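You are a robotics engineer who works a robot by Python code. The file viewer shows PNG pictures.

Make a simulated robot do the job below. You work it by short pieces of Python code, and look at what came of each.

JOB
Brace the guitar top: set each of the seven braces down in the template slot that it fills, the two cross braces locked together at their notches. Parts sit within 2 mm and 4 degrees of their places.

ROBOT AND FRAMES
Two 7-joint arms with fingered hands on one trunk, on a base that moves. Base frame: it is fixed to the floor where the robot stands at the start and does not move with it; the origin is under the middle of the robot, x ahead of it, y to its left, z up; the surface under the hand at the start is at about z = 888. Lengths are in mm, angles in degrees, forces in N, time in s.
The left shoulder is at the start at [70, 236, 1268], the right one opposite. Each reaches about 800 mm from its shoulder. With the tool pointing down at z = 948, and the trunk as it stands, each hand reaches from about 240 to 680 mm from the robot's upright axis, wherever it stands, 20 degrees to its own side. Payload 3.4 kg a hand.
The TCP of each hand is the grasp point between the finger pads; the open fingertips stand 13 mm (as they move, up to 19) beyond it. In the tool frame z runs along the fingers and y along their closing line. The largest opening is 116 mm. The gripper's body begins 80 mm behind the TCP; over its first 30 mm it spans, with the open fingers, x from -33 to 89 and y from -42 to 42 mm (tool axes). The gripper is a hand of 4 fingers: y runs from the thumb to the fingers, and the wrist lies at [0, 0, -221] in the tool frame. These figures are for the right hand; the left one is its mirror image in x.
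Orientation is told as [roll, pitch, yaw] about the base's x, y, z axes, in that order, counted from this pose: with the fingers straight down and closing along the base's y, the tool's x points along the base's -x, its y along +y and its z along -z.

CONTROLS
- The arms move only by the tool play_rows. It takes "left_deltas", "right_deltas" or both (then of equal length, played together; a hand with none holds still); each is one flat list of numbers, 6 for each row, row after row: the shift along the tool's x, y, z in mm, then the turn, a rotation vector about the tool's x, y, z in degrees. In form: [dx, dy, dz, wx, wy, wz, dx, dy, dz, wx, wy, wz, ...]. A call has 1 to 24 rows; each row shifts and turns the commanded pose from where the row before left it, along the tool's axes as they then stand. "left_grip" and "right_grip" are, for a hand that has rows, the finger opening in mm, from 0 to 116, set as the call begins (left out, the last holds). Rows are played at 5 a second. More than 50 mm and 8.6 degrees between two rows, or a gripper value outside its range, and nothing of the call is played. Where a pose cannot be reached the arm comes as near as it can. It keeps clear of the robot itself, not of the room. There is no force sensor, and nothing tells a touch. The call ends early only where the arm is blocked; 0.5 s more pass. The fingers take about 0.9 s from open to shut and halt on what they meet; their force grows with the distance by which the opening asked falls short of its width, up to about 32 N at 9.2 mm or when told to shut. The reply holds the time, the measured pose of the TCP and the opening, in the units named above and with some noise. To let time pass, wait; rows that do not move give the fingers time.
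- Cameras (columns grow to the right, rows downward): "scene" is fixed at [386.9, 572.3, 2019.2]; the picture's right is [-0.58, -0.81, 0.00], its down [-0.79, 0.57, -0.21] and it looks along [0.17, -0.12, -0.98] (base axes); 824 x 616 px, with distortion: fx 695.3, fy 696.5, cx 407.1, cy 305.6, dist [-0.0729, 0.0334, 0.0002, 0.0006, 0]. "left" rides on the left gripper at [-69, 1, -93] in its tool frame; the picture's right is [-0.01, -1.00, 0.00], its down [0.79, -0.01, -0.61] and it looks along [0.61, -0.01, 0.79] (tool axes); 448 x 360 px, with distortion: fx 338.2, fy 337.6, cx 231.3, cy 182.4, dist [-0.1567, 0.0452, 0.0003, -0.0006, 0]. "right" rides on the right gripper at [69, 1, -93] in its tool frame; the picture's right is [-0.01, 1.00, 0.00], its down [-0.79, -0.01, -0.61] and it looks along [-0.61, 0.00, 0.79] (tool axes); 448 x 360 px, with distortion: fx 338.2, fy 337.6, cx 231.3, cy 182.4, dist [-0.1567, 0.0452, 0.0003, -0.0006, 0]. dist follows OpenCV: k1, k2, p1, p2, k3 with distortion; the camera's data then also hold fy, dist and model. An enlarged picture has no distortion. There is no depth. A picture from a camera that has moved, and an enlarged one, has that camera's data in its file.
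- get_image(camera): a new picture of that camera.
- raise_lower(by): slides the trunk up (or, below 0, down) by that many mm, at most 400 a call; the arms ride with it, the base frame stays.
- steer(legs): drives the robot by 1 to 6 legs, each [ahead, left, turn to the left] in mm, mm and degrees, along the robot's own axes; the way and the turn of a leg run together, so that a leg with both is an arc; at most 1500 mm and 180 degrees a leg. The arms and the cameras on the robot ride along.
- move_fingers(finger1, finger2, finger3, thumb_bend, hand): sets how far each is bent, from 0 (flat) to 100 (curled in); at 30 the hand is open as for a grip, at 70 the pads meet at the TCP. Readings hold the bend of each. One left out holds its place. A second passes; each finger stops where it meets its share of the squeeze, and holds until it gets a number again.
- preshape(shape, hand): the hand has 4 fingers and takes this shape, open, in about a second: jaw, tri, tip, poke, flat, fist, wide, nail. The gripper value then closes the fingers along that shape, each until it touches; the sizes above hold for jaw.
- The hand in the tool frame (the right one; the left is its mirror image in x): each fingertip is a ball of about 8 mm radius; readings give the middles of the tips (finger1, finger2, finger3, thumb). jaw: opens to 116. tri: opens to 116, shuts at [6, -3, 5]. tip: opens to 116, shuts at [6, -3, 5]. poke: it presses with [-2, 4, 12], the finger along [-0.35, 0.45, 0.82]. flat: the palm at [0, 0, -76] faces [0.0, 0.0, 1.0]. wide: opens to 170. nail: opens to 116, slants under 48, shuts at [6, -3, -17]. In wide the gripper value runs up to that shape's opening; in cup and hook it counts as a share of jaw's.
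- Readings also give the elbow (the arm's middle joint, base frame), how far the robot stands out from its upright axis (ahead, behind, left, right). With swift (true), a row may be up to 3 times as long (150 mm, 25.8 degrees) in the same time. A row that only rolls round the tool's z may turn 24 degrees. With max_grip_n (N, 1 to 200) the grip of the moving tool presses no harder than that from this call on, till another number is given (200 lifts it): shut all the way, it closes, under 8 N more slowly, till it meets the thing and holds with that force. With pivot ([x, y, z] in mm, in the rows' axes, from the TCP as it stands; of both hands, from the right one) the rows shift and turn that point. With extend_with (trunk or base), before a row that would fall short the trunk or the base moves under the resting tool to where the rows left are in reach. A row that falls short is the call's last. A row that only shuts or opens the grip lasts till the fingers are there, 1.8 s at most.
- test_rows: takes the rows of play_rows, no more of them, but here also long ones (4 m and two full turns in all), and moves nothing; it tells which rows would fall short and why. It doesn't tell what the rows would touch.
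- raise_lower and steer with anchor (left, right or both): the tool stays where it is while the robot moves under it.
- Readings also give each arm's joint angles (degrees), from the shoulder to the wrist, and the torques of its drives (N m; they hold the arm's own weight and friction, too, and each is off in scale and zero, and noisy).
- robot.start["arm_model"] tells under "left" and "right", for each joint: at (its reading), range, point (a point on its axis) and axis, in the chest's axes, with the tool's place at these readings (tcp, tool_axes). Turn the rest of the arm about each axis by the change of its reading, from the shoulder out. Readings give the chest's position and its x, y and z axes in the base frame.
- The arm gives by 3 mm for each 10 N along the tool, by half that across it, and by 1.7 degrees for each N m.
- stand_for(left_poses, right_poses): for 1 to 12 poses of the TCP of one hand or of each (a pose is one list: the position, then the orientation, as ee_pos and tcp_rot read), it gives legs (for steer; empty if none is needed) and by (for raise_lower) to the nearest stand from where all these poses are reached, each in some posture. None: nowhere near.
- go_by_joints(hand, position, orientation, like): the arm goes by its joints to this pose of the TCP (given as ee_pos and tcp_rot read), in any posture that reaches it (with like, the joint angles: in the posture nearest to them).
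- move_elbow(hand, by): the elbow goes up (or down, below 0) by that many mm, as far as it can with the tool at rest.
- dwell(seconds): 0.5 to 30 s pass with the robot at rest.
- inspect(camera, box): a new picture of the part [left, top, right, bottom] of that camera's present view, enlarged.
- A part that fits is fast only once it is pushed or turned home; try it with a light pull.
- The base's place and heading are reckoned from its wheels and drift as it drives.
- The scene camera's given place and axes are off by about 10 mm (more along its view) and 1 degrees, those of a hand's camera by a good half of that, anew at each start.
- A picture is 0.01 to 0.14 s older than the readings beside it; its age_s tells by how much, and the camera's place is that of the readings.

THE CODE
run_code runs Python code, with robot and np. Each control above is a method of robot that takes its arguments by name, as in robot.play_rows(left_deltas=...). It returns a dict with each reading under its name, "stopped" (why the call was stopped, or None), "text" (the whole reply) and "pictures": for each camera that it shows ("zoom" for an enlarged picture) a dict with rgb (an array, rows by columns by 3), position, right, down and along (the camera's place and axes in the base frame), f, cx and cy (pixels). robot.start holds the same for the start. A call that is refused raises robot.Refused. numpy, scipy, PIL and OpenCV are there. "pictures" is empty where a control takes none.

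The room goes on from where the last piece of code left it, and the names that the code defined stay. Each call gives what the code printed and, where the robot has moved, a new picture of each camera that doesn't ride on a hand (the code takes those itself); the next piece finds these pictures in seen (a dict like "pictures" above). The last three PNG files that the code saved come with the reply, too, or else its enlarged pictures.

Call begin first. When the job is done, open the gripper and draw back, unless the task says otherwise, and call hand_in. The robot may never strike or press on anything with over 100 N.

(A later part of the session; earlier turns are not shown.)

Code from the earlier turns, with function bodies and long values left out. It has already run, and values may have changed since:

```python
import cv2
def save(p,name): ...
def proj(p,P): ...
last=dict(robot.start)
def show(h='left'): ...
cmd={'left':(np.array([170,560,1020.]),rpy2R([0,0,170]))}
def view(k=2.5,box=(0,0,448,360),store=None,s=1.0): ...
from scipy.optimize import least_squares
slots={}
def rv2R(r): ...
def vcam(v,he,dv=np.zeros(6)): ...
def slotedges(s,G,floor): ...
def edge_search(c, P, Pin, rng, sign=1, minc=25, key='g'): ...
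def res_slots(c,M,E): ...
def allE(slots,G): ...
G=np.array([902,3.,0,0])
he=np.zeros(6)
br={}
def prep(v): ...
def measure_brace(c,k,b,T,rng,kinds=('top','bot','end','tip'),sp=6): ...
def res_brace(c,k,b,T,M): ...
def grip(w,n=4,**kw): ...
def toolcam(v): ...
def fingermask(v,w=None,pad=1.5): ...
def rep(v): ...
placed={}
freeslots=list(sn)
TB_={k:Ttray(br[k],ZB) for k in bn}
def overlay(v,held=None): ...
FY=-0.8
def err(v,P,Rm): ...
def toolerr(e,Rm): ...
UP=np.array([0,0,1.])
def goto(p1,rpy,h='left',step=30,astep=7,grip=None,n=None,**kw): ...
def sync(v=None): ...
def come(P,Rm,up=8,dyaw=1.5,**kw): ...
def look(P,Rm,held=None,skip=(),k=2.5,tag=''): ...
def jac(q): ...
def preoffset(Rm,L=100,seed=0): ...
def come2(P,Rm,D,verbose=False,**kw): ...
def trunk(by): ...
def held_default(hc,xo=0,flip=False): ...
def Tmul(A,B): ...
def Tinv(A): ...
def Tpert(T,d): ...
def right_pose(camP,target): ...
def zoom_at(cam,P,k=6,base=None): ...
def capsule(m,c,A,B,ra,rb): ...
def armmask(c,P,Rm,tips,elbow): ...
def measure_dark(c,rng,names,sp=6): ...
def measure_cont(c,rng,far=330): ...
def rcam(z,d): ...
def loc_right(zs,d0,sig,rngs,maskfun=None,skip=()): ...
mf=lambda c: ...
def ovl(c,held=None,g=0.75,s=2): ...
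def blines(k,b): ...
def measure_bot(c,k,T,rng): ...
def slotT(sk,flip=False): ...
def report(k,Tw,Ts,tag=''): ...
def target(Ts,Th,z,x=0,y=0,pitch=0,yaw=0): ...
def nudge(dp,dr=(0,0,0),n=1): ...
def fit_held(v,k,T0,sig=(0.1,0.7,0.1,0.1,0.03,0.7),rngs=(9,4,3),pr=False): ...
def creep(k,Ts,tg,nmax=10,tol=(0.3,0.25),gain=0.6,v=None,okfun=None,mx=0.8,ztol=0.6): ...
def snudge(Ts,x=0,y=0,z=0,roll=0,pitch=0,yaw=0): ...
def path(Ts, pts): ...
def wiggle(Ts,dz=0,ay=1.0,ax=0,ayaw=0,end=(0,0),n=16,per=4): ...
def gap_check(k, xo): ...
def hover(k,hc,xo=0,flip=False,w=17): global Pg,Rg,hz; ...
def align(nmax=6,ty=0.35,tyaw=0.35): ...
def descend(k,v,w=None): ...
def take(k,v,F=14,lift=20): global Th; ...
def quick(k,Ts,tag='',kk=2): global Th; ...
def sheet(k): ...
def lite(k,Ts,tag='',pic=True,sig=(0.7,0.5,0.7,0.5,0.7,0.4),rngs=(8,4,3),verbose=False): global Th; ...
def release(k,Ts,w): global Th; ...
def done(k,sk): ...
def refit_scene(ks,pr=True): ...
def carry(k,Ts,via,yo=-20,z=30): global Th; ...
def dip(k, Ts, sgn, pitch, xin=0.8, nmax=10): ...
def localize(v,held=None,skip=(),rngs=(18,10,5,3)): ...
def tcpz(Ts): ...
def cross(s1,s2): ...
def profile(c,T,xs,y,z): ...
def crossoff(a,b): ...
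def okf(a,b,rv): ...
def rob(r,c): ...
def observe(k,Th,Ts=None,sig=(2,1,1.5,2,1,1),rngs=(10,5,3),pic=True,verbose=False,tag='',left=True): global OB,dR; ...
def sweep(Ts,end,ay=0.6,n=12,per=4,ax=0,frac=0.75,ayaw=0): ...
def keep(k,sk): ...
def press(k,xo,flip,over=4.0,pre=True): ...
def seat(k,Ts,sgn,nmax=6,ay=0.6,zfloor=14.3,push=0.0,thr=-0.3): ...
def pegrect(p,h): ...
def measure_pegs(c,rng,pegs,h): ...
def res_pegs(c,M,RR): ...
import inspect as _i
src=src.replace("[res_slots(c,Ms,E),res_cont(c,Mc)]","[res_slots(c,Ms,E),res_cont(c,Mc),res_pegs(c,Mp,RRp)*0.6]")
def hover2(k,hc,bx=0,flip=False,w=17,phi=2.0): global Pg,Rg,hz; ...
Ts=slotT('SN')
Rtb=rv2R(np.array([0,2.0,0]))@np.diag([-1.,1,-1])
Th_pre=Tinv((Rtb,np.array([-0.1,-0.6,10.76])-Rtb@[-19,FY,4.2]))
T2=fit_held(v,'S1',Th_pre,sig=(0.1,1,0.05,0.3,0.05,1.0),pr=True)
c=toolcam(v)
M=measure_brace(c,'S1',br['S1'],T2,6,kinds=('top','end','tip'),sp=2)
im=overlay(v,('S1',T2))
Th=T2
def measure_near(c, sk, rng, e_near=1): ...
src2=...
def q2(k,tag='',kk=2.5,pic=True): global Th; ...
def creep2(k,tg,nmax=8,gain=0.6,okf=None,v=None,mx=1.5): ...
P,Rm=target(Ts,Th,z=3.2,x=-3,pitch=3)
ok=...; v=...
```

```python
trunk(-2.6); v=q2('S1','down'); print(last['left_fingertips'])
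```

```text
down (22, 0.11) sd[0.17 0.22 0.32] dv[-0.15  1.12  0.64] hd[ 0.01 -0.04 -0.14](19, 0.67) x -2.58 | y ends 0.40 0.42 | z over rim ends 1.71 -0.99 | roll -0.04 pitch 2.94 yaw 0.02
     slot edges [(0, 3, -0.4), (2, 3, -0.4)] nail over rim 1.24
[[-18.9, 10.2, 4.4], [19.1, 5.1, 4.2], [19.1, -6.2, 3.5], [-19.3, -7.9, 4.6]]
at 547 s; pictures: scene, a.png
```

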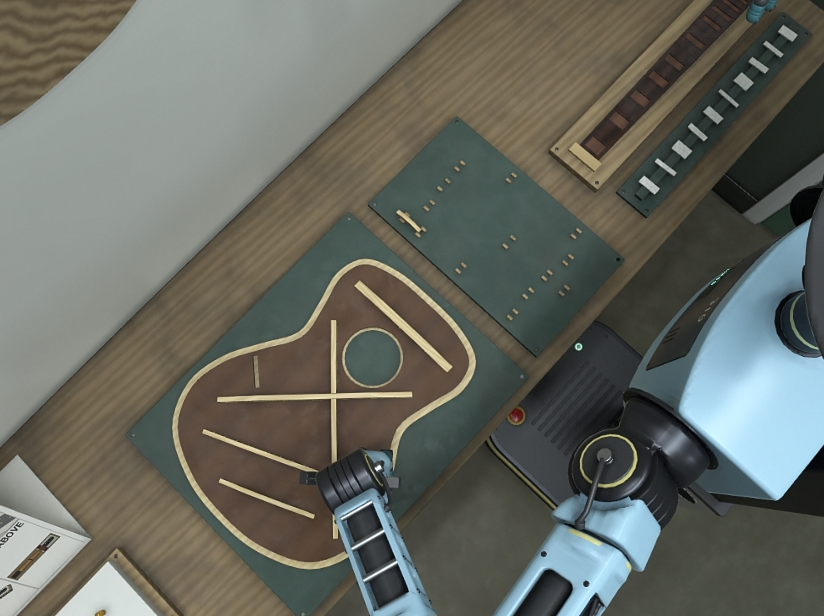

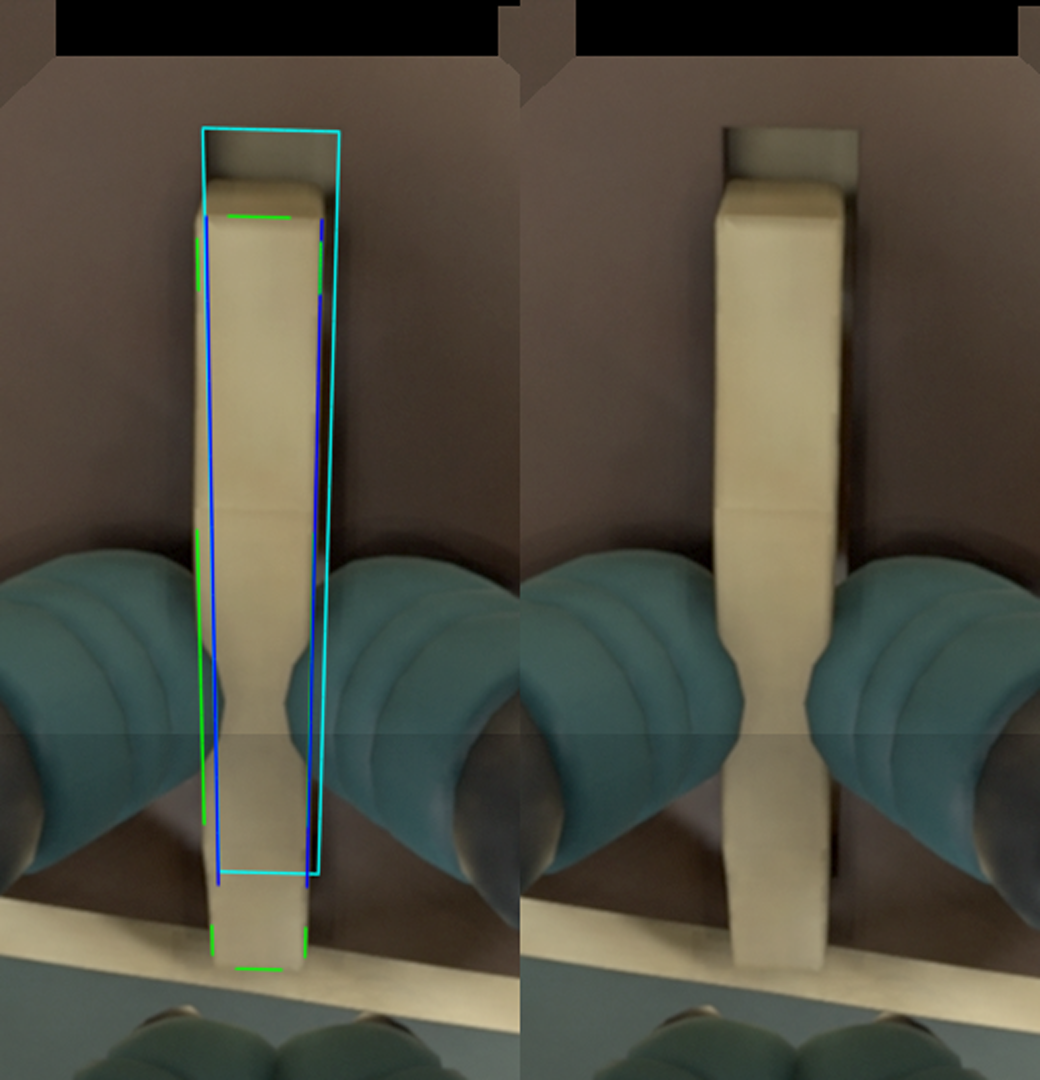

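```python
snudge(Ts,x=1.3,y=-0.3,z=-0.5); v=q2('S1','along')
a,b,rv=v['rp']; snudge(Ts,x=np.clip(0.1-b[0],-1.2,1.2)*0.85,y=-(a[1]+b[1])/2*0.7,z=np.clip(-0.5-(a[2]+b[2])/2,-0.6,0.3)); v=q2('S1','along2'); print(last['left_fingertips'])
```

```text
along (20, 0.05) sd[0.17 0.24 0.33] dv[ 0.36  1.3  -0.34] hd[0.01 0.04 0.21](19, 0.52) x -1.76 | y ends -0.30 0.01 | z over rim ends 1.71 -0.99 | roll -0.07 pitch 2.95 yaw 0.33
     slot edges [(0, 2, -0.2), (2, 1, -0.9)] nail over rim 1.24
along2 (17, 0.07) sd[0.35 0.22 0.37] dv[-0.34 -0.24  0.34] hd[ 0.04  0.04 -0.26](19, 0.45) x -0.61 | y ends -0.33 -0.33 | z over rim ends 1.06 -1.63 | roll -0.00 pitch 2.93 yaw 0.00
     slot edges [] nail over rim 0.59
[[-18.9, 10.2, 4.4], [19.1, 5.1, 4.2], [19.1, -6.2, 3.5], [-19.3, -7.9, 4.6]]
at 549 s; pictures: scene, a.png
```

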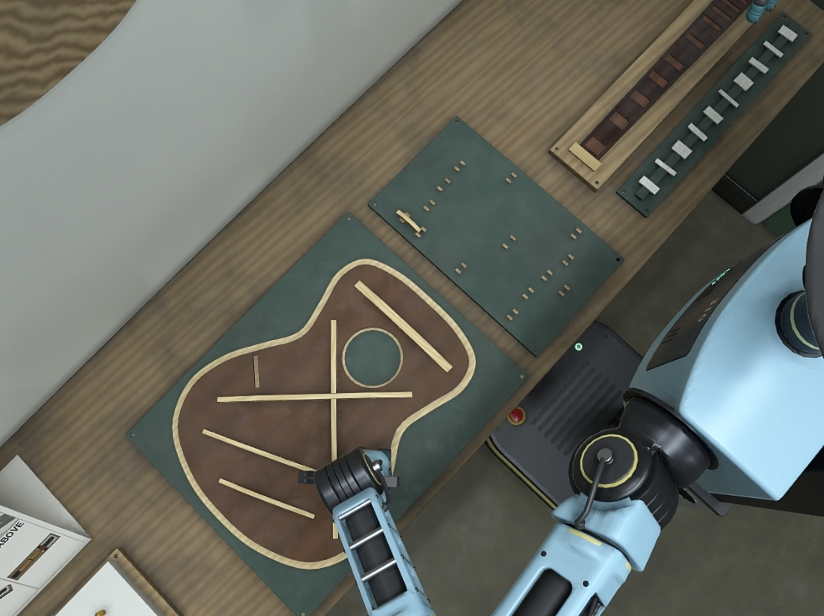

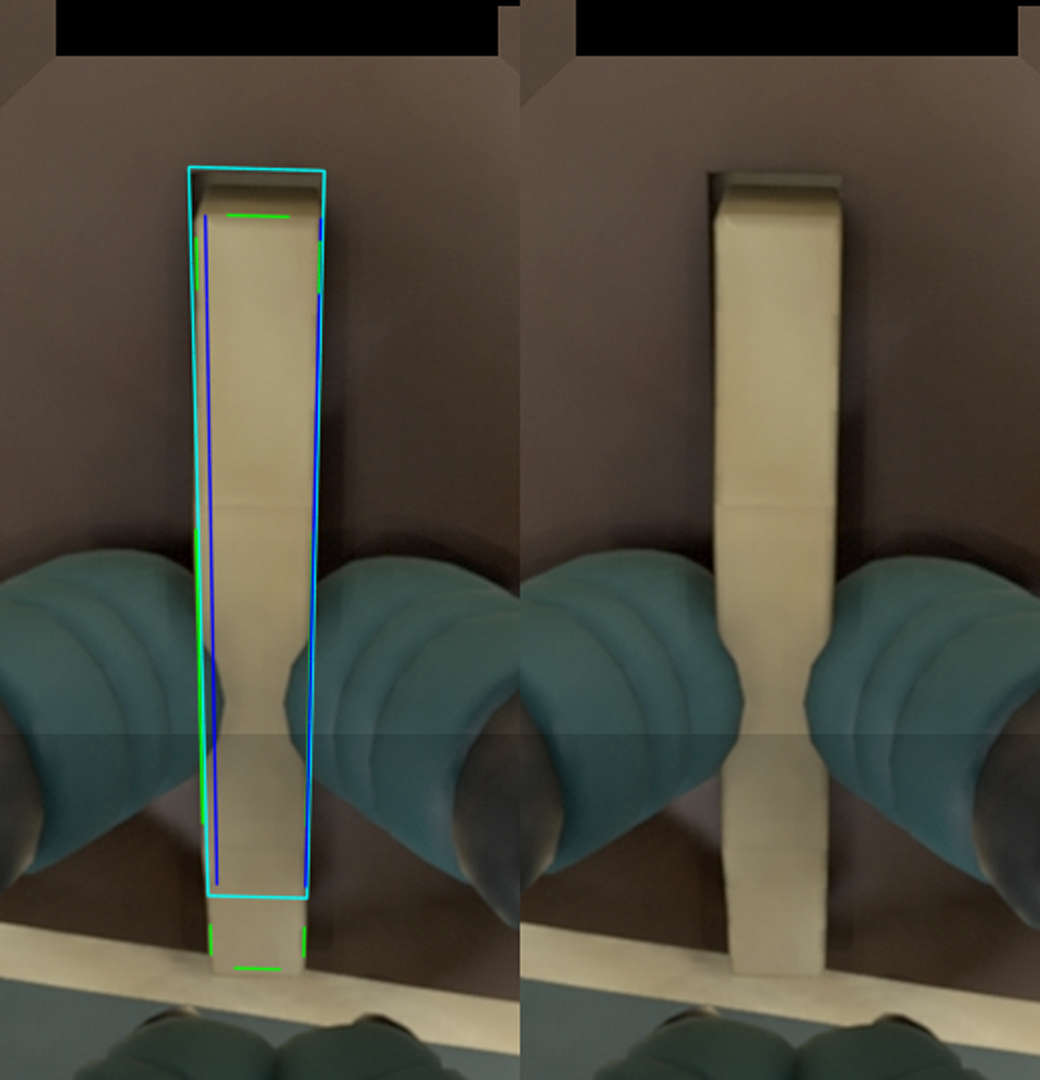

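```python
def fit_piv(v,k,T0,sig=(0.1,0.5,0.03,0.1,1.5,0.7),rngs=(9,4,3),piv=None):
    prep(v); c=toolcam(v); c['mask']=fingermask(v,pad=0.5); d=np.zeros(6); Ti=Tinv(T0); pv=Ti[0]@[-19,FY,4.2]+Ti[1]
    def mk(d):
        Rr=rv2R(d[3:]); return Tmul(T0,(Rr,d[:3]+pv-Rr@pv))
    for rng in rngs:
        M=measure_brace(c,k,br[k],mk(d),rng,kinds=('top','end','tip'),sp=2)
        # outer edges against the background, at the far end also where the contrast is low
        wt=np.concatenate([np.full(len(n),2.5 if key[0]=='end' else 1.0) for key,n in M]) if M else np.zeros(0)
        s=least_squares(lambda d:np.r_[res_brace(c,k,br[k],mk(d),M)*wt/0.8,d/np.array(sig)],d,loss='soft_l1',f_scale=max(1.5,rng/2)); d=s.x
    v['hd']=d; v['hq']=[(m[0][0]+str(m[0][1:]),len(m[1])) for m in M if m[0][0]=='end']
    return mk(d)
def crease(v):
    # rows of the brace's features along its middle, in the hand picture
    g=v['rgb'].astype(float).mean(2); s_=v['f']/845.; x0=int(620*s_); pr=g[:,x0-int(12*s_):x0+int(12*s_)].mean(1); return pr
pr=crease(v); print(np.round(pr[80:120]).astype(int)); print(np.round(pr[245:265]).astype(int)); print(np.round(pr[475:497]).astype(int))
pr=crease(OB['v']); print(np.round(pr[80:120]).astype(int)); print(np.round(pr[245:265]).astype(int)); print(np.round(pr[475:497]).astype(int))
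T3=fit_piv(v,'S1',Th); print(v['hd'].round(2),v['hq'])
for dp in(0,1,2):
    Ti=Tinv(Th); pv=Ti[0]@[-19,FY,4.2]+Ti[1]; Rr=rv2R(np.array([0,dp,0.])); T_=Tmul(Th,(Rr,pv-Rr@pv)); c=toolcam(v)
    print(dp,[round(float(proj(c,T_[0]@np.array(p)+T_[1])[1]),1) for p in([26.3,0,0],[26.3,0,8],[12,0,13.1],[-26.3,0,8])])
```

```text
[ 41  40  39  37  35  33  36  43  45  45  44  42  34  24  22  24  26  27  30  35  41  49  56  61  64  65  68  78  88  93  98 103 108 113 117 120 122 122 122 122]
[112 112 114 115 116 116 116 114 111 110 111 112 113 114 114 115 115 114 115 115]
[105 105 105 105 105 105 104 104 104 104 104 101  96  95 101 107 108 109 110 110 111 113]
[ 31  31  31  30  30  30  31  30  31  38  56  71  77  77  76  76  75  76  76  77  78  79  80  81  82  82  82  91 104 103  92  88  92  97 101 105 108 109 109 109]
[96 96 96 96 97 97 98 98 98 96 93 93 93 95 96 97 97 98 98 98]
[106 106 105 105 106 105 104 102  99  92  79  69  67  68  68  68  68  67  67  67  67  67]
[0.03 0.   0.   0.01 0.22 0.  ] [('end(1,)', 3)]
0 [89.5, 107.4, 250.6, 484.0]
1 [90.3, 106.8, 249.5, 486.1]
2 [91.1, 106.3, 248.5, 488.2]
at 549 s; pictures: none, as the robot has not moved
```

```python
def pivot_held(dp):
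    global Th
    Ti=Tinv(Th); pv=Ti[0]@[-19,FY,4.2]+Ti[1]; Rr=rv2R(np.array([0,dp,0.])); Th=Tmul(Th,(Rr,pv-Rr@pv))
pivot_held(1.7)
snudge(Ts,x=0.9,y=0.3,z=-0.1); v=q2('S1','along3')
pr=crease(v); print(np.round(pr[80:120]).astype(int)); print(np.round(pr[245:265]).astype(int)); print(np.round(pr[475:497]).astype(int)); print(last['left_fingertips'])
```

```text
along3 (17, 0.05) sd[0.32 0.22 0.34] dv[-0.19  0.27  0.07] hd[-0.01  0.07  0.1 ](19, 0.36) x -0.46 | y ends -0.42 -0.26 | z over rim ends 1.66 -2.49 | roll -0.07 pitch 4.53 yaw 0.18
     slot edges [] nail over rim 0.46
[ 46  45  44  43  43  42  40  39  37  34  34  32  26  16  12  15  19  20  23  26  31  37  43  51  57  62  69  83  94 100 105 111 116 121 126 129 130 130 130 130]
[122 123 124 124 125 125 123 119 118 119 120 122 123 123 124 124 124 125 124 124]
[122 122 122 122 122 122 122 122 122 122 122 122 122 120 117 114 117 123 125 126 128 130]
[[-18.9, 10.2, 4.4], [19.1, 5.1, 4.2], [19.1, -6.2, 3.5], [-19.3, -7.9, 4.6]]
at 550 s; pictures: scene, a.png
```

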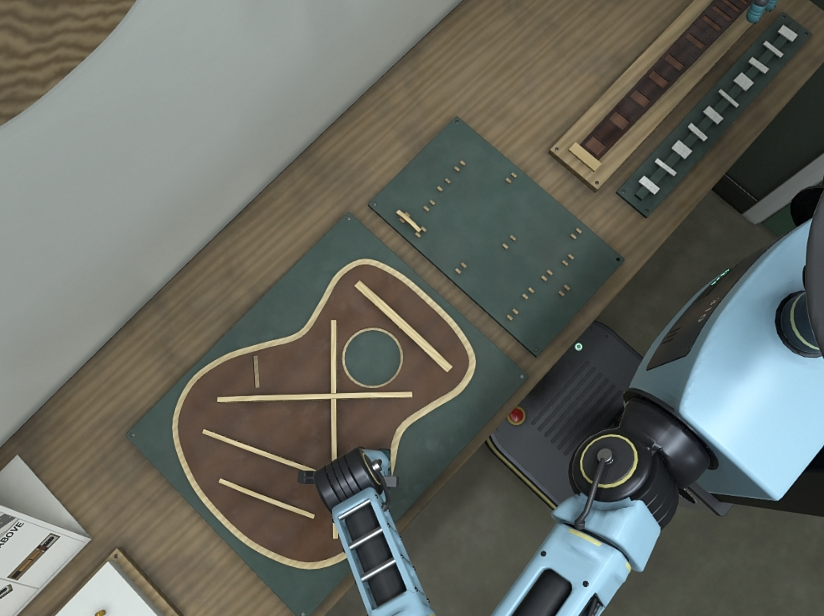

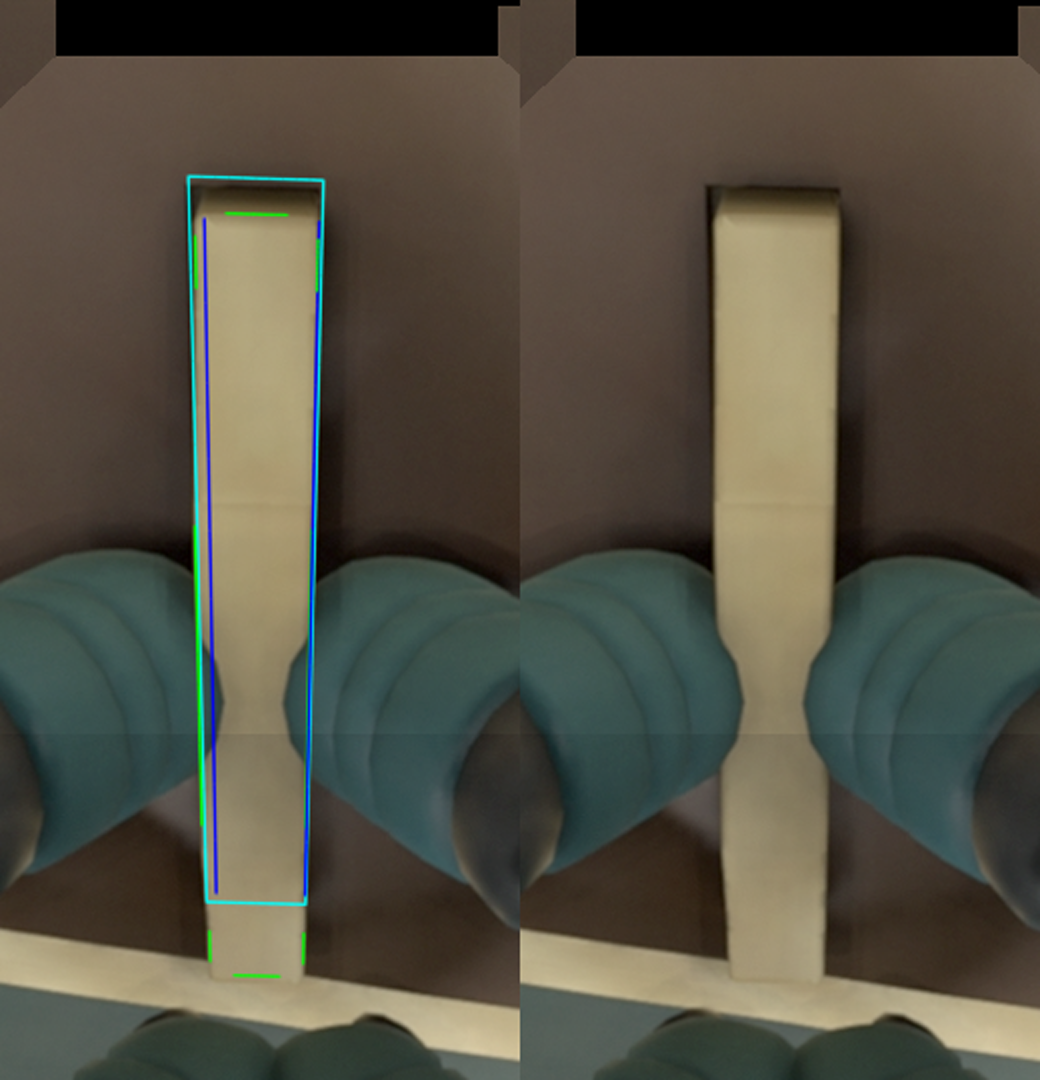

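```python
pivot_held(1.1)
def state(v,k):
    # pitch in the hand from the far end's row, x from the slot's near edge
    pr=crease(v); c=toolcam(v); L_=br[k][3]
    print('   model rows: near bottom %.1f near top %.1f crease %.1f far %.1f'%tuple(proj(c,Th[0]@np.array(p)+Th[1])[1] for p in([L_/2,0,0],[L_/2,0,8],[12,0,13.1],[-L_/2,0,8])),'slot edge %.1f'%proj(vcam(v,he,v['dv']),Ts[0]@[26.7,0,0]+Ts[1])[1])
    for a_,b_ in((80,115),(245,262),(478,498)): print('  ',a_,np.round(pr[a_:b_]).astype(int))
P,Rm=target(Ts,Th,z=-0.4,x=-0.4,y=0.1,pitch=2.8); print(err(v,P,Rm).round(2)); goto(P,Rm,n=5); v=q2('S1','lev1'); state(v,'S1')
```

```text
[ 0.71  0.12  0.9  -2.25  1.71  0.18]
lev1 (16, 0.06) sd[0.38 0.2  0.43] dv[-0.52 -0.06  0.43] hd[-0.02 -0.08 -0.01](22, 0.7) x -0.16 | y ends 0.20 -0.03 | z over rim ends 0.72 -2.19 | roll 0.29 pitch 3.18 yaw -0.26
     slot edges [] nail over rim 0.11
   model rows: near bottom 92.3 near top 106.4 crease 248.0 far 489.8 slot edge 91.3
   80 [ 45  44  43  41  40  38  37  37  36  35  34  31  30  27  28  34  41  45  48  53  57  60  63  65  66  67  72  84  95 102 107 113 118 124 128]
   245 [105 106 106 107 108 108 108 106 103 102 103 104 106 107 108 108 108]
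   478 [120 120 120 120 120 120 120 119 116 110  96  64  33  34  50  68  83  92  95  94]
at 552 s; pictures: scene, a.png
```

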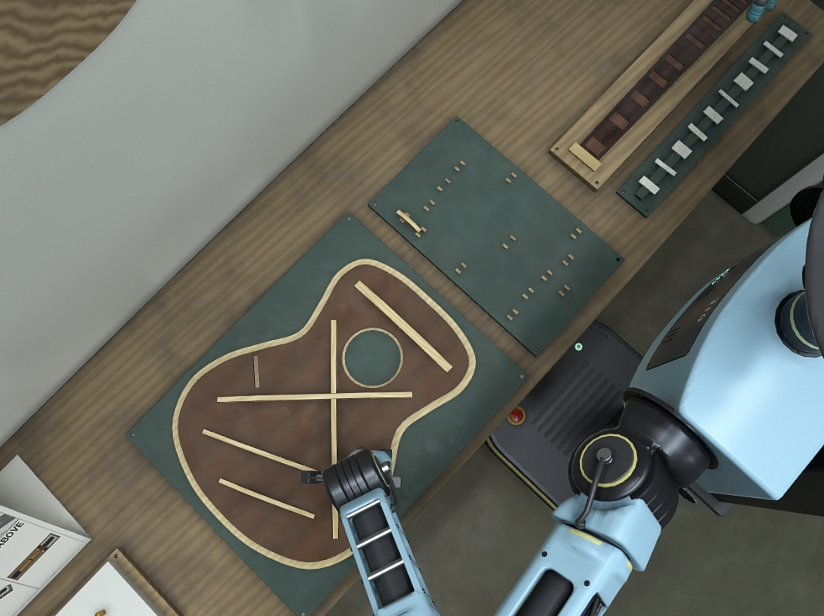

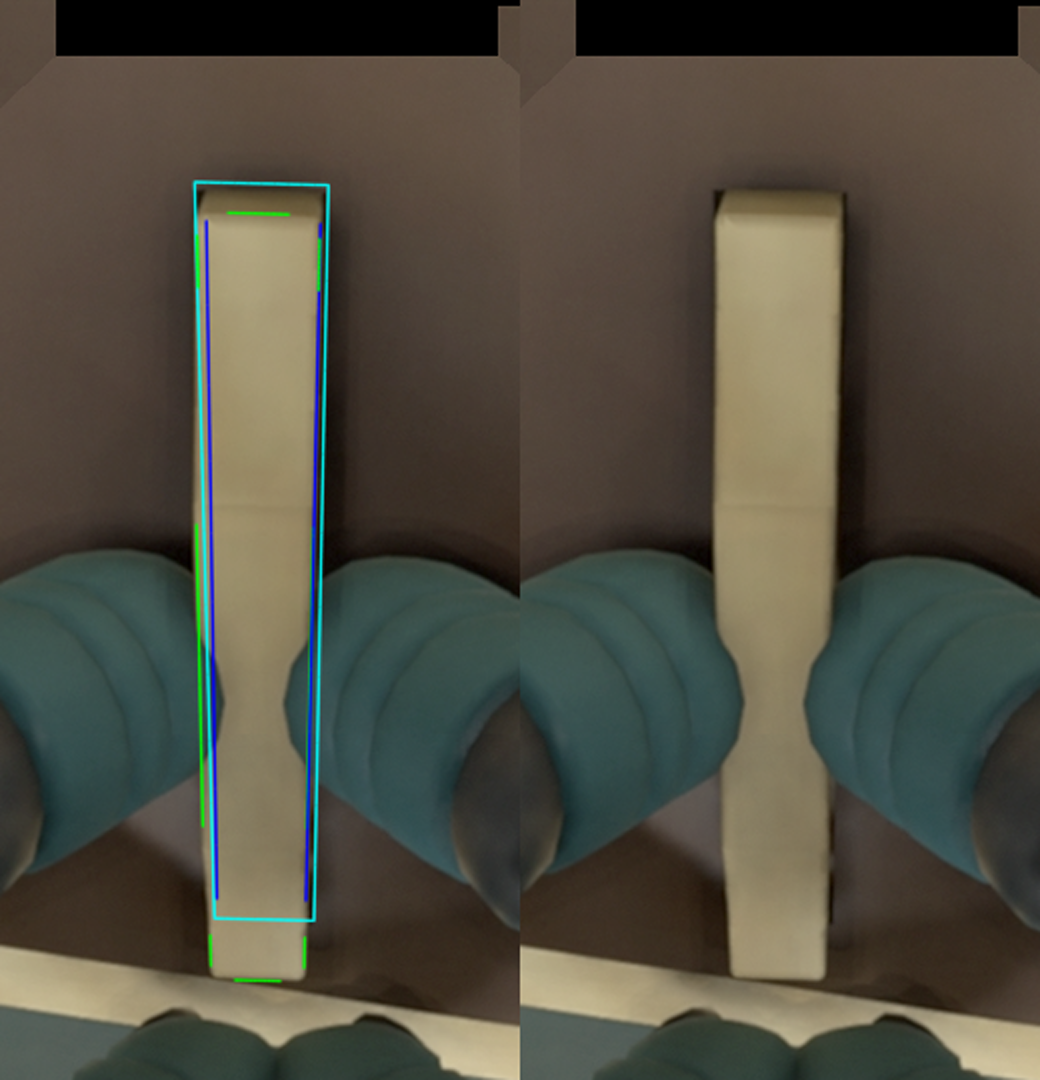

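```python
pivot_held(-0.5)
P,Rm=target(Ts,Th,z=-0.75,x=-0.4,y=0.0,pitch=0.3); print(err(v,P,Rm).round(2)); goto(P,Rm,n=5); v=q2('S1','lev2'); state(v,'S1'); print(last['left_fingertips'])
```

```text
[ 0.53  0.81  0.79 -1.68  1.7  -0.26]
lev2 (14, 0.05) sd[0.33 0.21 0.39] dv[ 0.28  1.01 -0.32] hd[-0.05 -0.01  0.12](20, 0.72) x 0.41 | y ends -0.11 -0.26 | z over rim ends 0.28 0.32 | roll -0.01 pitch -0.04 yaw -0.15
     slot edges [] nail over rim 1.14
   model rows: near bottom 92.3 near top 107.1 crease 248.9 far 489.1 slot edge 91.6
   80 [ 40  39  37  36  35  34  32  30  29  27  28  34  41  44  47  50  53  57  59  61  63  64  64  66  67  68  69  75  88 100 105 109 114 118 123]
   245 [93 94 93 94 94 95 95 95 94 92 91 90 91 92 93 93 93]
   478 [97 98 98 98 98 95 91 80 54 25 17 18 19 19 19 19 18 19 25 35]
[[-18.9, 10.2, 4.4], [19.1, 5.1, 4.2], [19.1, -6.2, 3.5], [-19.3, -7.9, 4.6]]
at 553 s; pictures: scene, a.png
```

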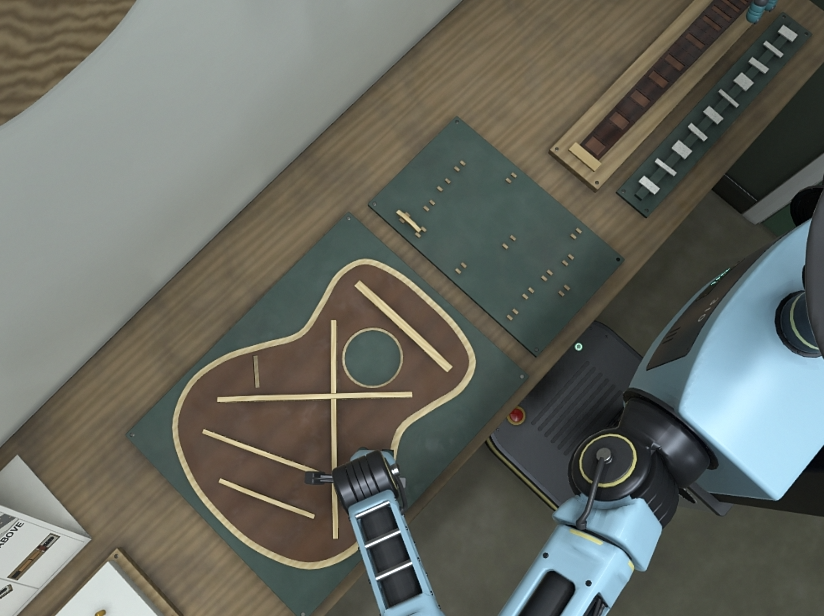

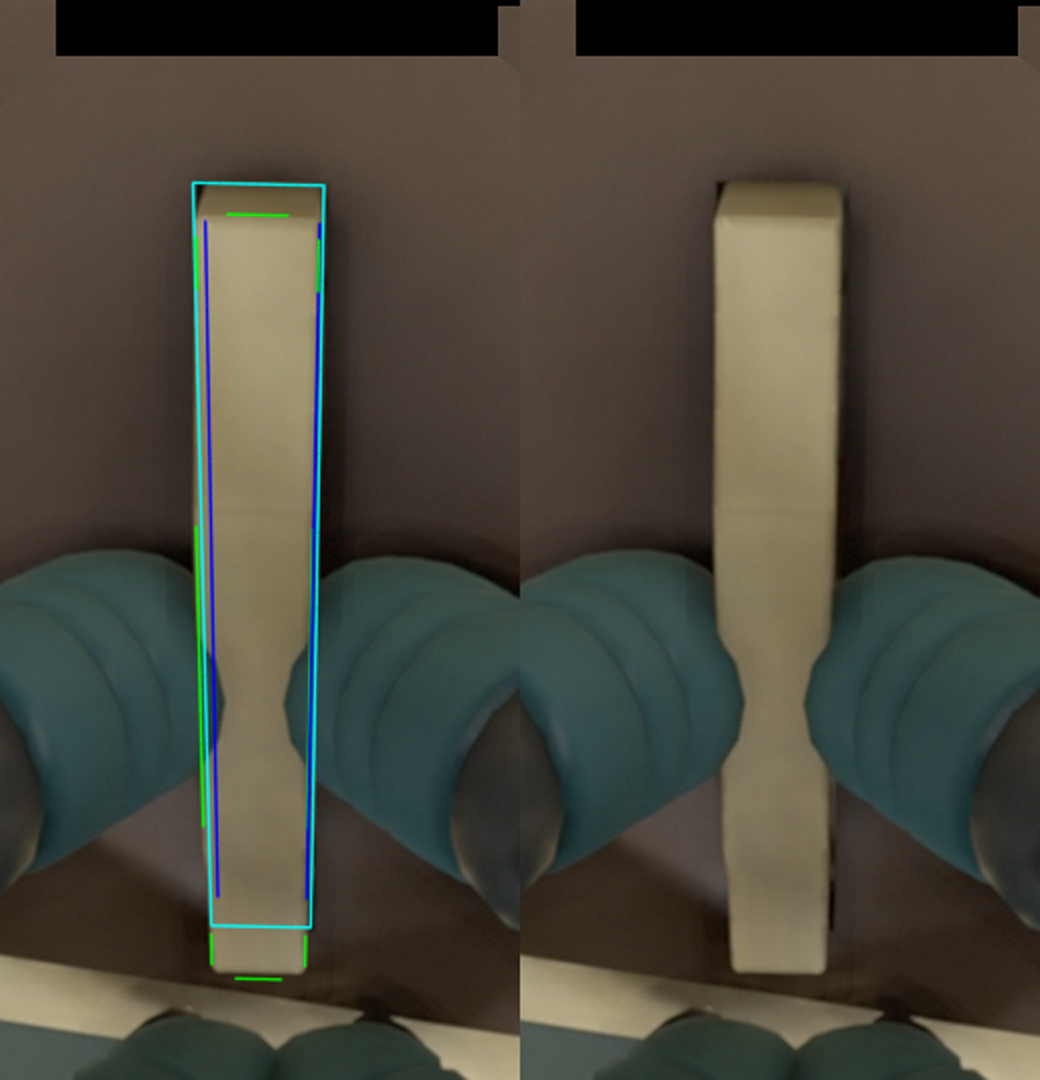

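```python
pivot_held(-1.3)
Tw=Tmul((v['R'],v['P']),Th); report('S1',Tw,Ts)
P,Rm=target(Ts,Th,z=-0.7,x=0.15,y=0.0,pitch=0.0); print(err(v,P,Rm).round(2)); goto(P,Rm,n=3); v=q2('S1','lev3'); state(v,'S1'); print(last['left_fingertips']); show()
```

```text
x 0.65 | y ends -0.12 -0.26 | z over rim ends -0.31 0.92 | roll -0.01 pitch -1.34 yaw -0.15
[ 0.2   0.04  0.55  1.04 -0.85 -0.15]
lev3 (16, 0.06) sd[0.34 0.21 0.4 ] dv[ 0.32  0.69 -0.37] hd[ 0.   -0.08  0.07](22, 0.39) x -0.01 | y ends -0.02 0.21 | z over rim ends -0.25 -0.15 | roll -0.26 pitch -0.12 yaw 0.25
     slot edges [] nail over rim 0.65
   model rows: near bottom 91.1 near top 107.7 crease 250.2 far 486.4 slot edge 87.5
   80 [ 38  36  35  34  33  31  30  27  22  18  19  25  30  34  36  40  44  49  53  56  59  60  60  61  62  63  63  70  82  92  96 100 104 109 113]
   245 [89 89 89 89 90 90 90 91 90 88 87 86 87 87 88 89 89]
   478 [104 105 105 105 104 101  97  84  55  26  19  20  20  23  31  43  57  66  71  71]
[[-19.3, 9.0, 4.7], [19.1, 5.1, 4.2], [19.1, -6.2, 3.5], [-19.3, -7.9, 4.6]]
left [393.0, 643.7, 923.2] [-0.3, 0.9, 51.8] w 0.1 j [45.2, 108.2, -79.9, 125.6, -98.1, 55.8, -28.2] elbow [143.1, 665.8, 1316.6] t 554.9
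at 555 s; pictures: scene, a.png
```

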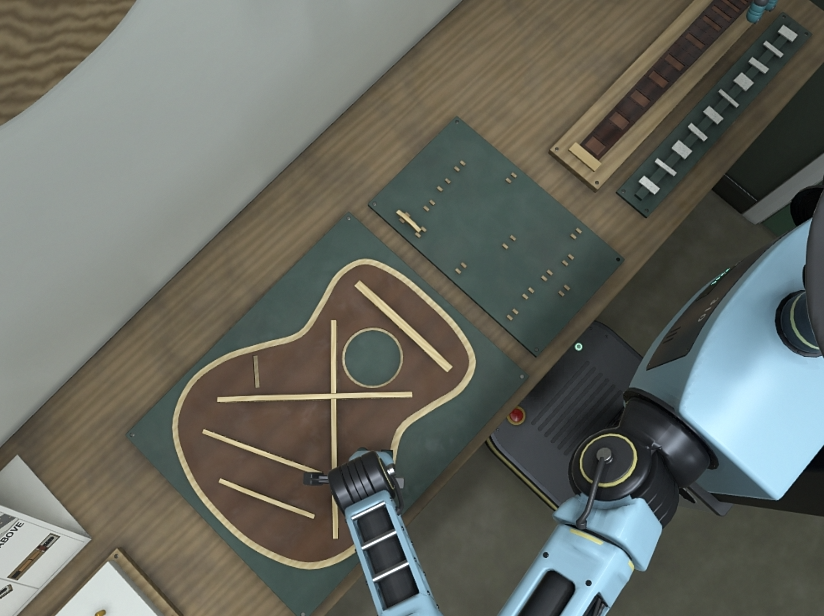

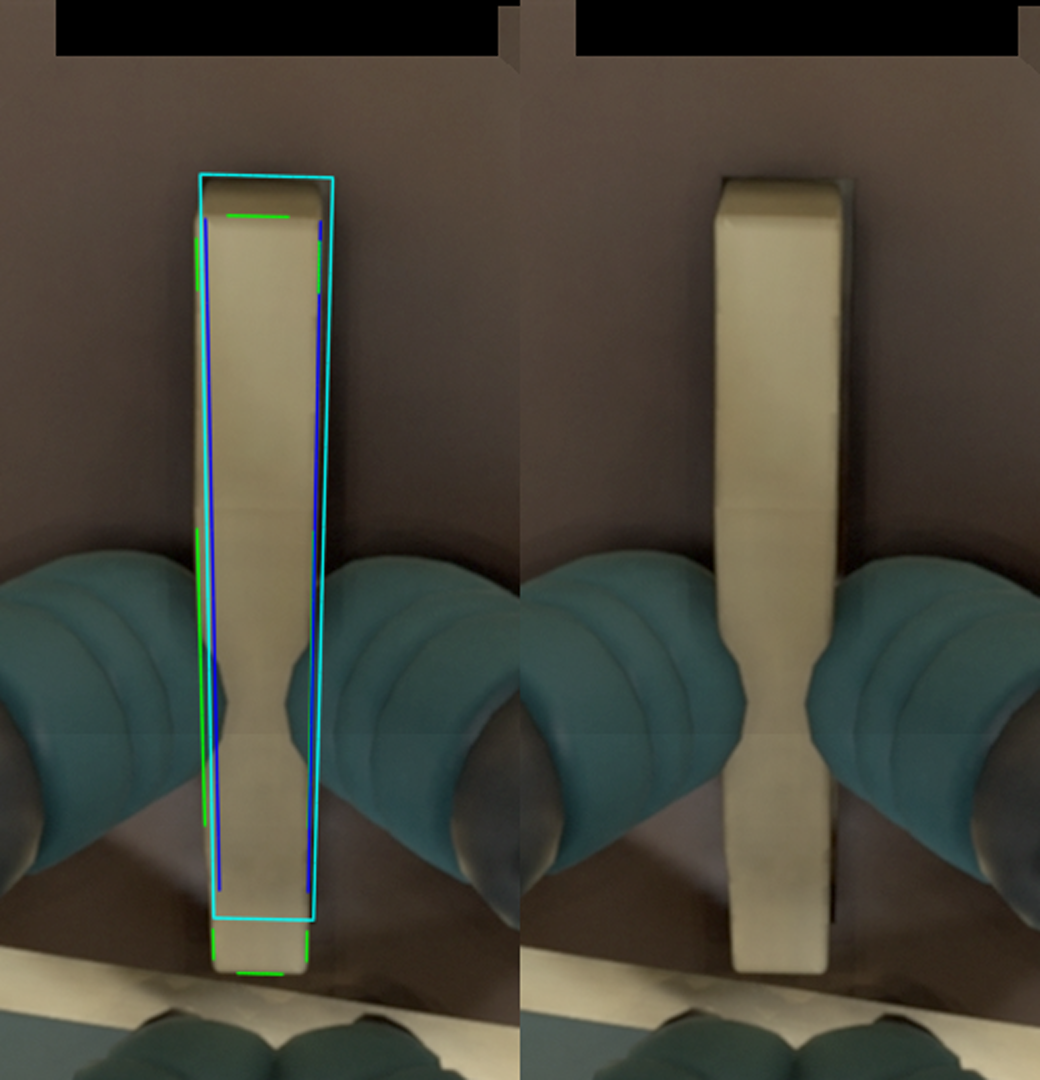

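```python
snudge(Ts,y=-0.1,z=-0.6); v=q2('S1','lev4'); state(v,'S1'); print(last['left_fingertips']); show()
```

```text
lev4 (15, 0.04) sd[0.34 0.21 0.4 ] dv[ 0.34  0.69 -0.35] hd[0.   0.   0.01](22, 0.43) x 0.01 | y ends -0.04 0.20 | z over rim ends -0.32 -0.11 | roll -0.25 pitch -0.22 yaw 0.25
     slot edges [] nail over rim 0.64
   model rows: near bottom 91.1 near top 107.7 crease 250.2 far 486.4 slot edge 87.6
   80 [ 42  40  39  38  36  35  34  30  25  20  22  28  34  38  41  44  49  54  59  62  65  66  66  67  68  69  70  77  90 100 104 109 114 119 123]
   245 [96 96 96 97 98 98 98 98 98 96 94 94 95 95 96 96 96]
   478 [103 103 103 103 102  99  95  83  55  25  18  19  20  21  27  37  51  62  68  69]
[[-19.3, 9.0, 4.7], [19.1, 5.1, 4.2], [19.1, -6.2, 3.5], [-19.3, -7.9, 4.6]]
left [393.0, 643.6, 923.2] [-0.3, 0.8, 51.8] w 0.1 j [45.1, 108.2, -79.9, 125.6, -98.2, 55.8, -28.1] elbow [143.1, 665.8, 1316.6] t 555.7
at 556 s; pictures: scene, a.png
```

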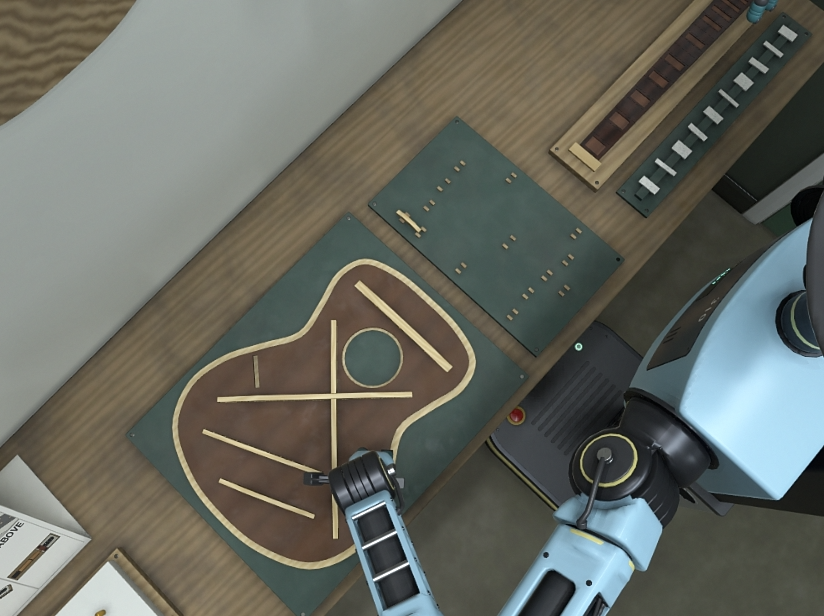

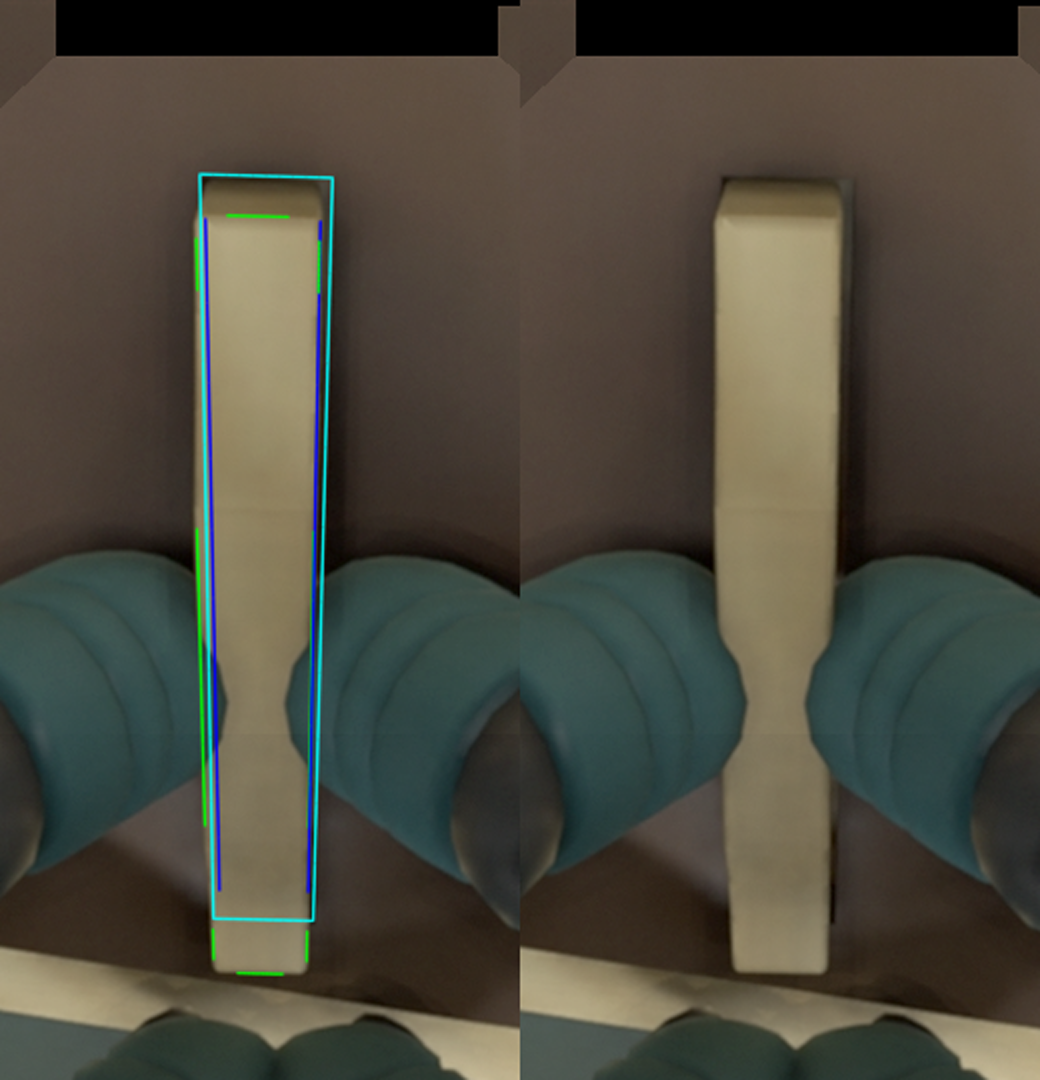

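```python
v0=v
r=grip(9.5,8); print(r['left_gripper_width'],r['left_fingertips'])
v=view(k=2.5); NEAR=None
Tw=Tmul(Ts,(np.eye(3),np.array([0,0,-5.0]))); Th=Tmul(Tinv((v0['R'],v0['P'])),Tw)
localize(v,('S1',Th),skip=('S1',)); sync(v); Th=Tmul(Tinv((v['R'],v['P'])),Tw); state(v,'S1')
im=overlay(v,('S1',Th)); raw=(255*(v['rgb']/255.)**0.75).astype(np.uint8); sl=(slice(0,540),slice(490,750)); save(cv2.resize(np.hstack([im[sl],raw[sl]]),None,fx=2,fy=2,interpolation=cv2.INTER_CUBIC),'a.png')
```

```text
10.0 [[-19.3, 14.4, 4.8], [20.1, 10.3, 5.3], [18.9, -12.5, 5.2], [-19.4, -14.8, 5.2]]
   model rows: near bottom 76.7 near top 91.5 crease 230.1 far 465.5 slot edge 81.8
   80 [ 39  38  35  32  32  35  40  42  45  57  78 100 110 113 117 121 125 129 130 130 130 130 130 130 130 130 130 130 130 130 130 130 130 130 130]
   245 [102 102 102 102 101 101 100 100 100 101 100 100 100 100 100 100 100]
   478 [ 49  49  48  48  48  47  47  46  46  45  45  47  55  65  78  88  95  98 100 102]
at 559 s; pictures: scene, a.png
```

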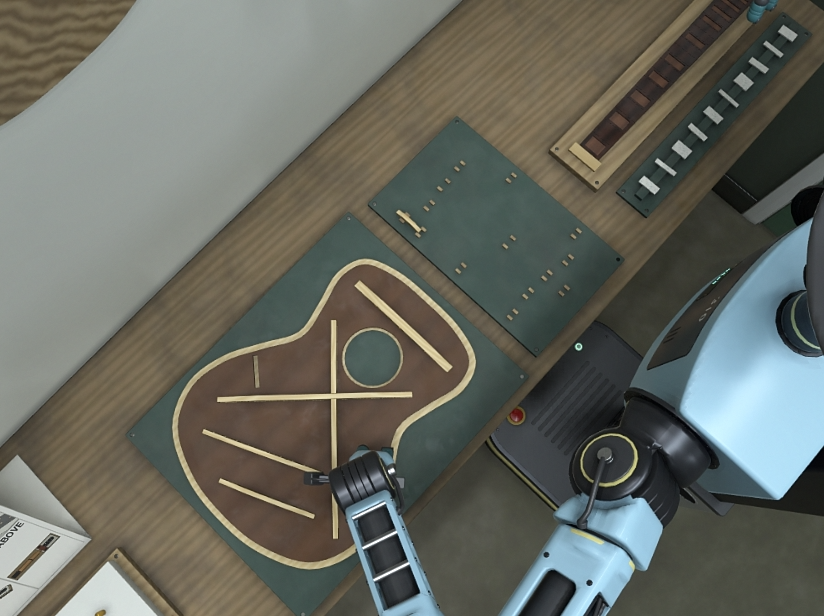

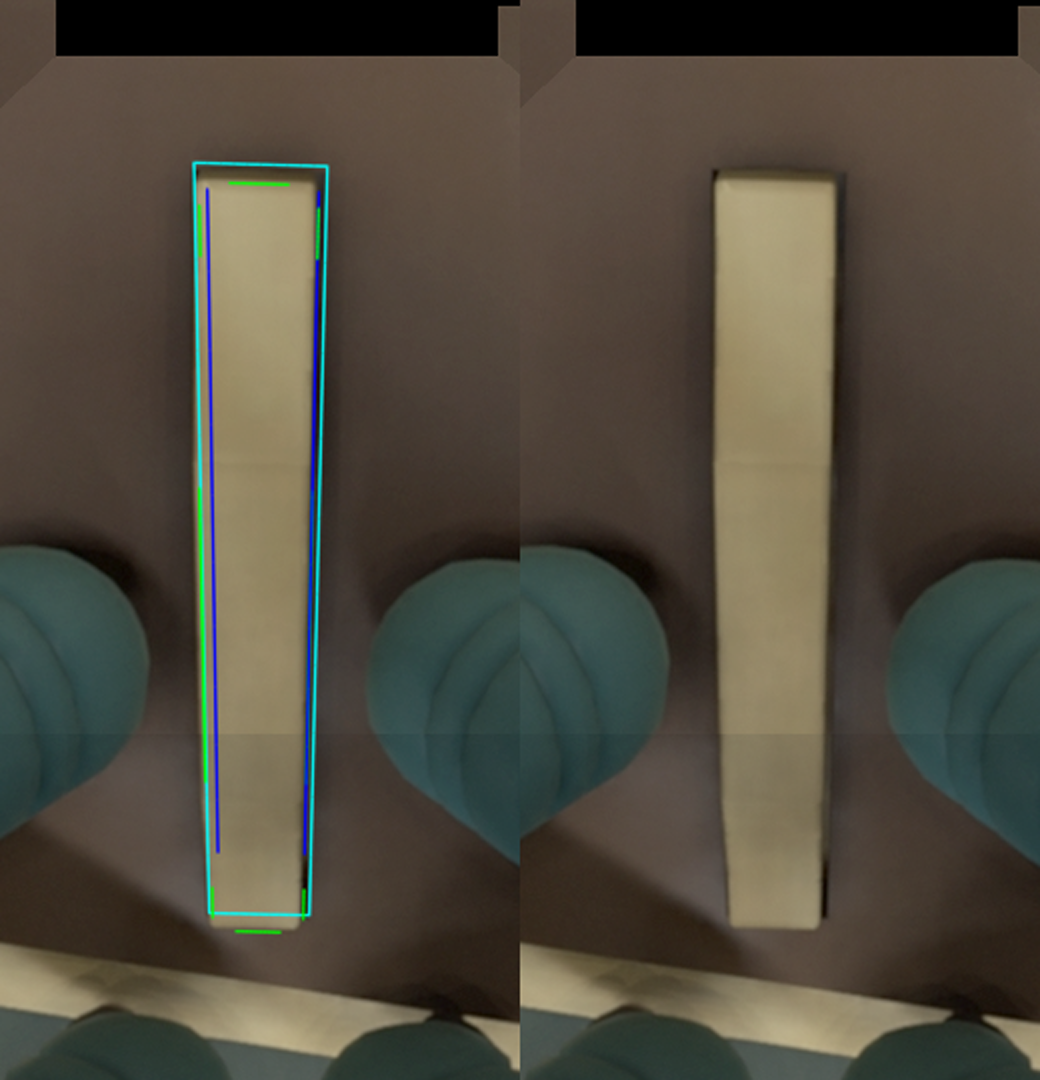

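```python
TB_['S1']=Tw; freeslots.remove('SN'); placed['S1']='SN'
p,Rm=cmd['left']; goto(p+UP*15,Rm,step=4); goto(p+UP*70,Rm,step=15,grip=17); sync()
goto([540,500,995],[0,0,60],step=25,astep=6); sync(); show()
goto([660,400,995],[0,0,125],step=25,astep=7); sync(); show()
goto([725,357,990],[0,0,191],step=25,astep=7); sync(); show()
refit_scene(['S1'])
v=view(k=2); localize(v); print(v['q'],v['dv'].round(2),v['sd'].round(2),v['np']); save(overlay(v),'a.png')
```

```text
left [540.4, 499.8, 993.9] [0.1, -0.1, 60.1] w 15.7 j [52.4, 69.7, -59.6, 123.7, -103.3, 92.3, 9.6] elbow [284.3, 670.4, 1212.6] t 564.6
left [661.2, 398.9, 996.9] [0.1, 0.1, 125.0] w 15.7 j [59.9, 34.3, -60.8, 96.1, -113.8, 102.4, 76.9] elbow [412.6, 579.0, 1166.0] t 567.2
left [724.1, 357.0, 988.3] [-0.1, -0.1, -169.0] w 15.7 j [61.7, 16.7, -57.4, 74.4, -123.3, 103.1, 136.0] elbow [461.5, 509.2, 1157.9] t 570.3
S1 shift [ 0.33  0.18 -0.08] 30 0.128
    x 0.33 | y ends 0.22 0.14 | z over rim ends -5.00 -5.00 | roll 0.00 pitch 0.00 yaw -0.08
(117, 0.11) [-0.98 -0.62 -0.22  0.08  0.   -0.12] [0.09 0.06 0.04 0.03 0.05 0.01] 33
at 571 s; pictures: scene, a.png
```

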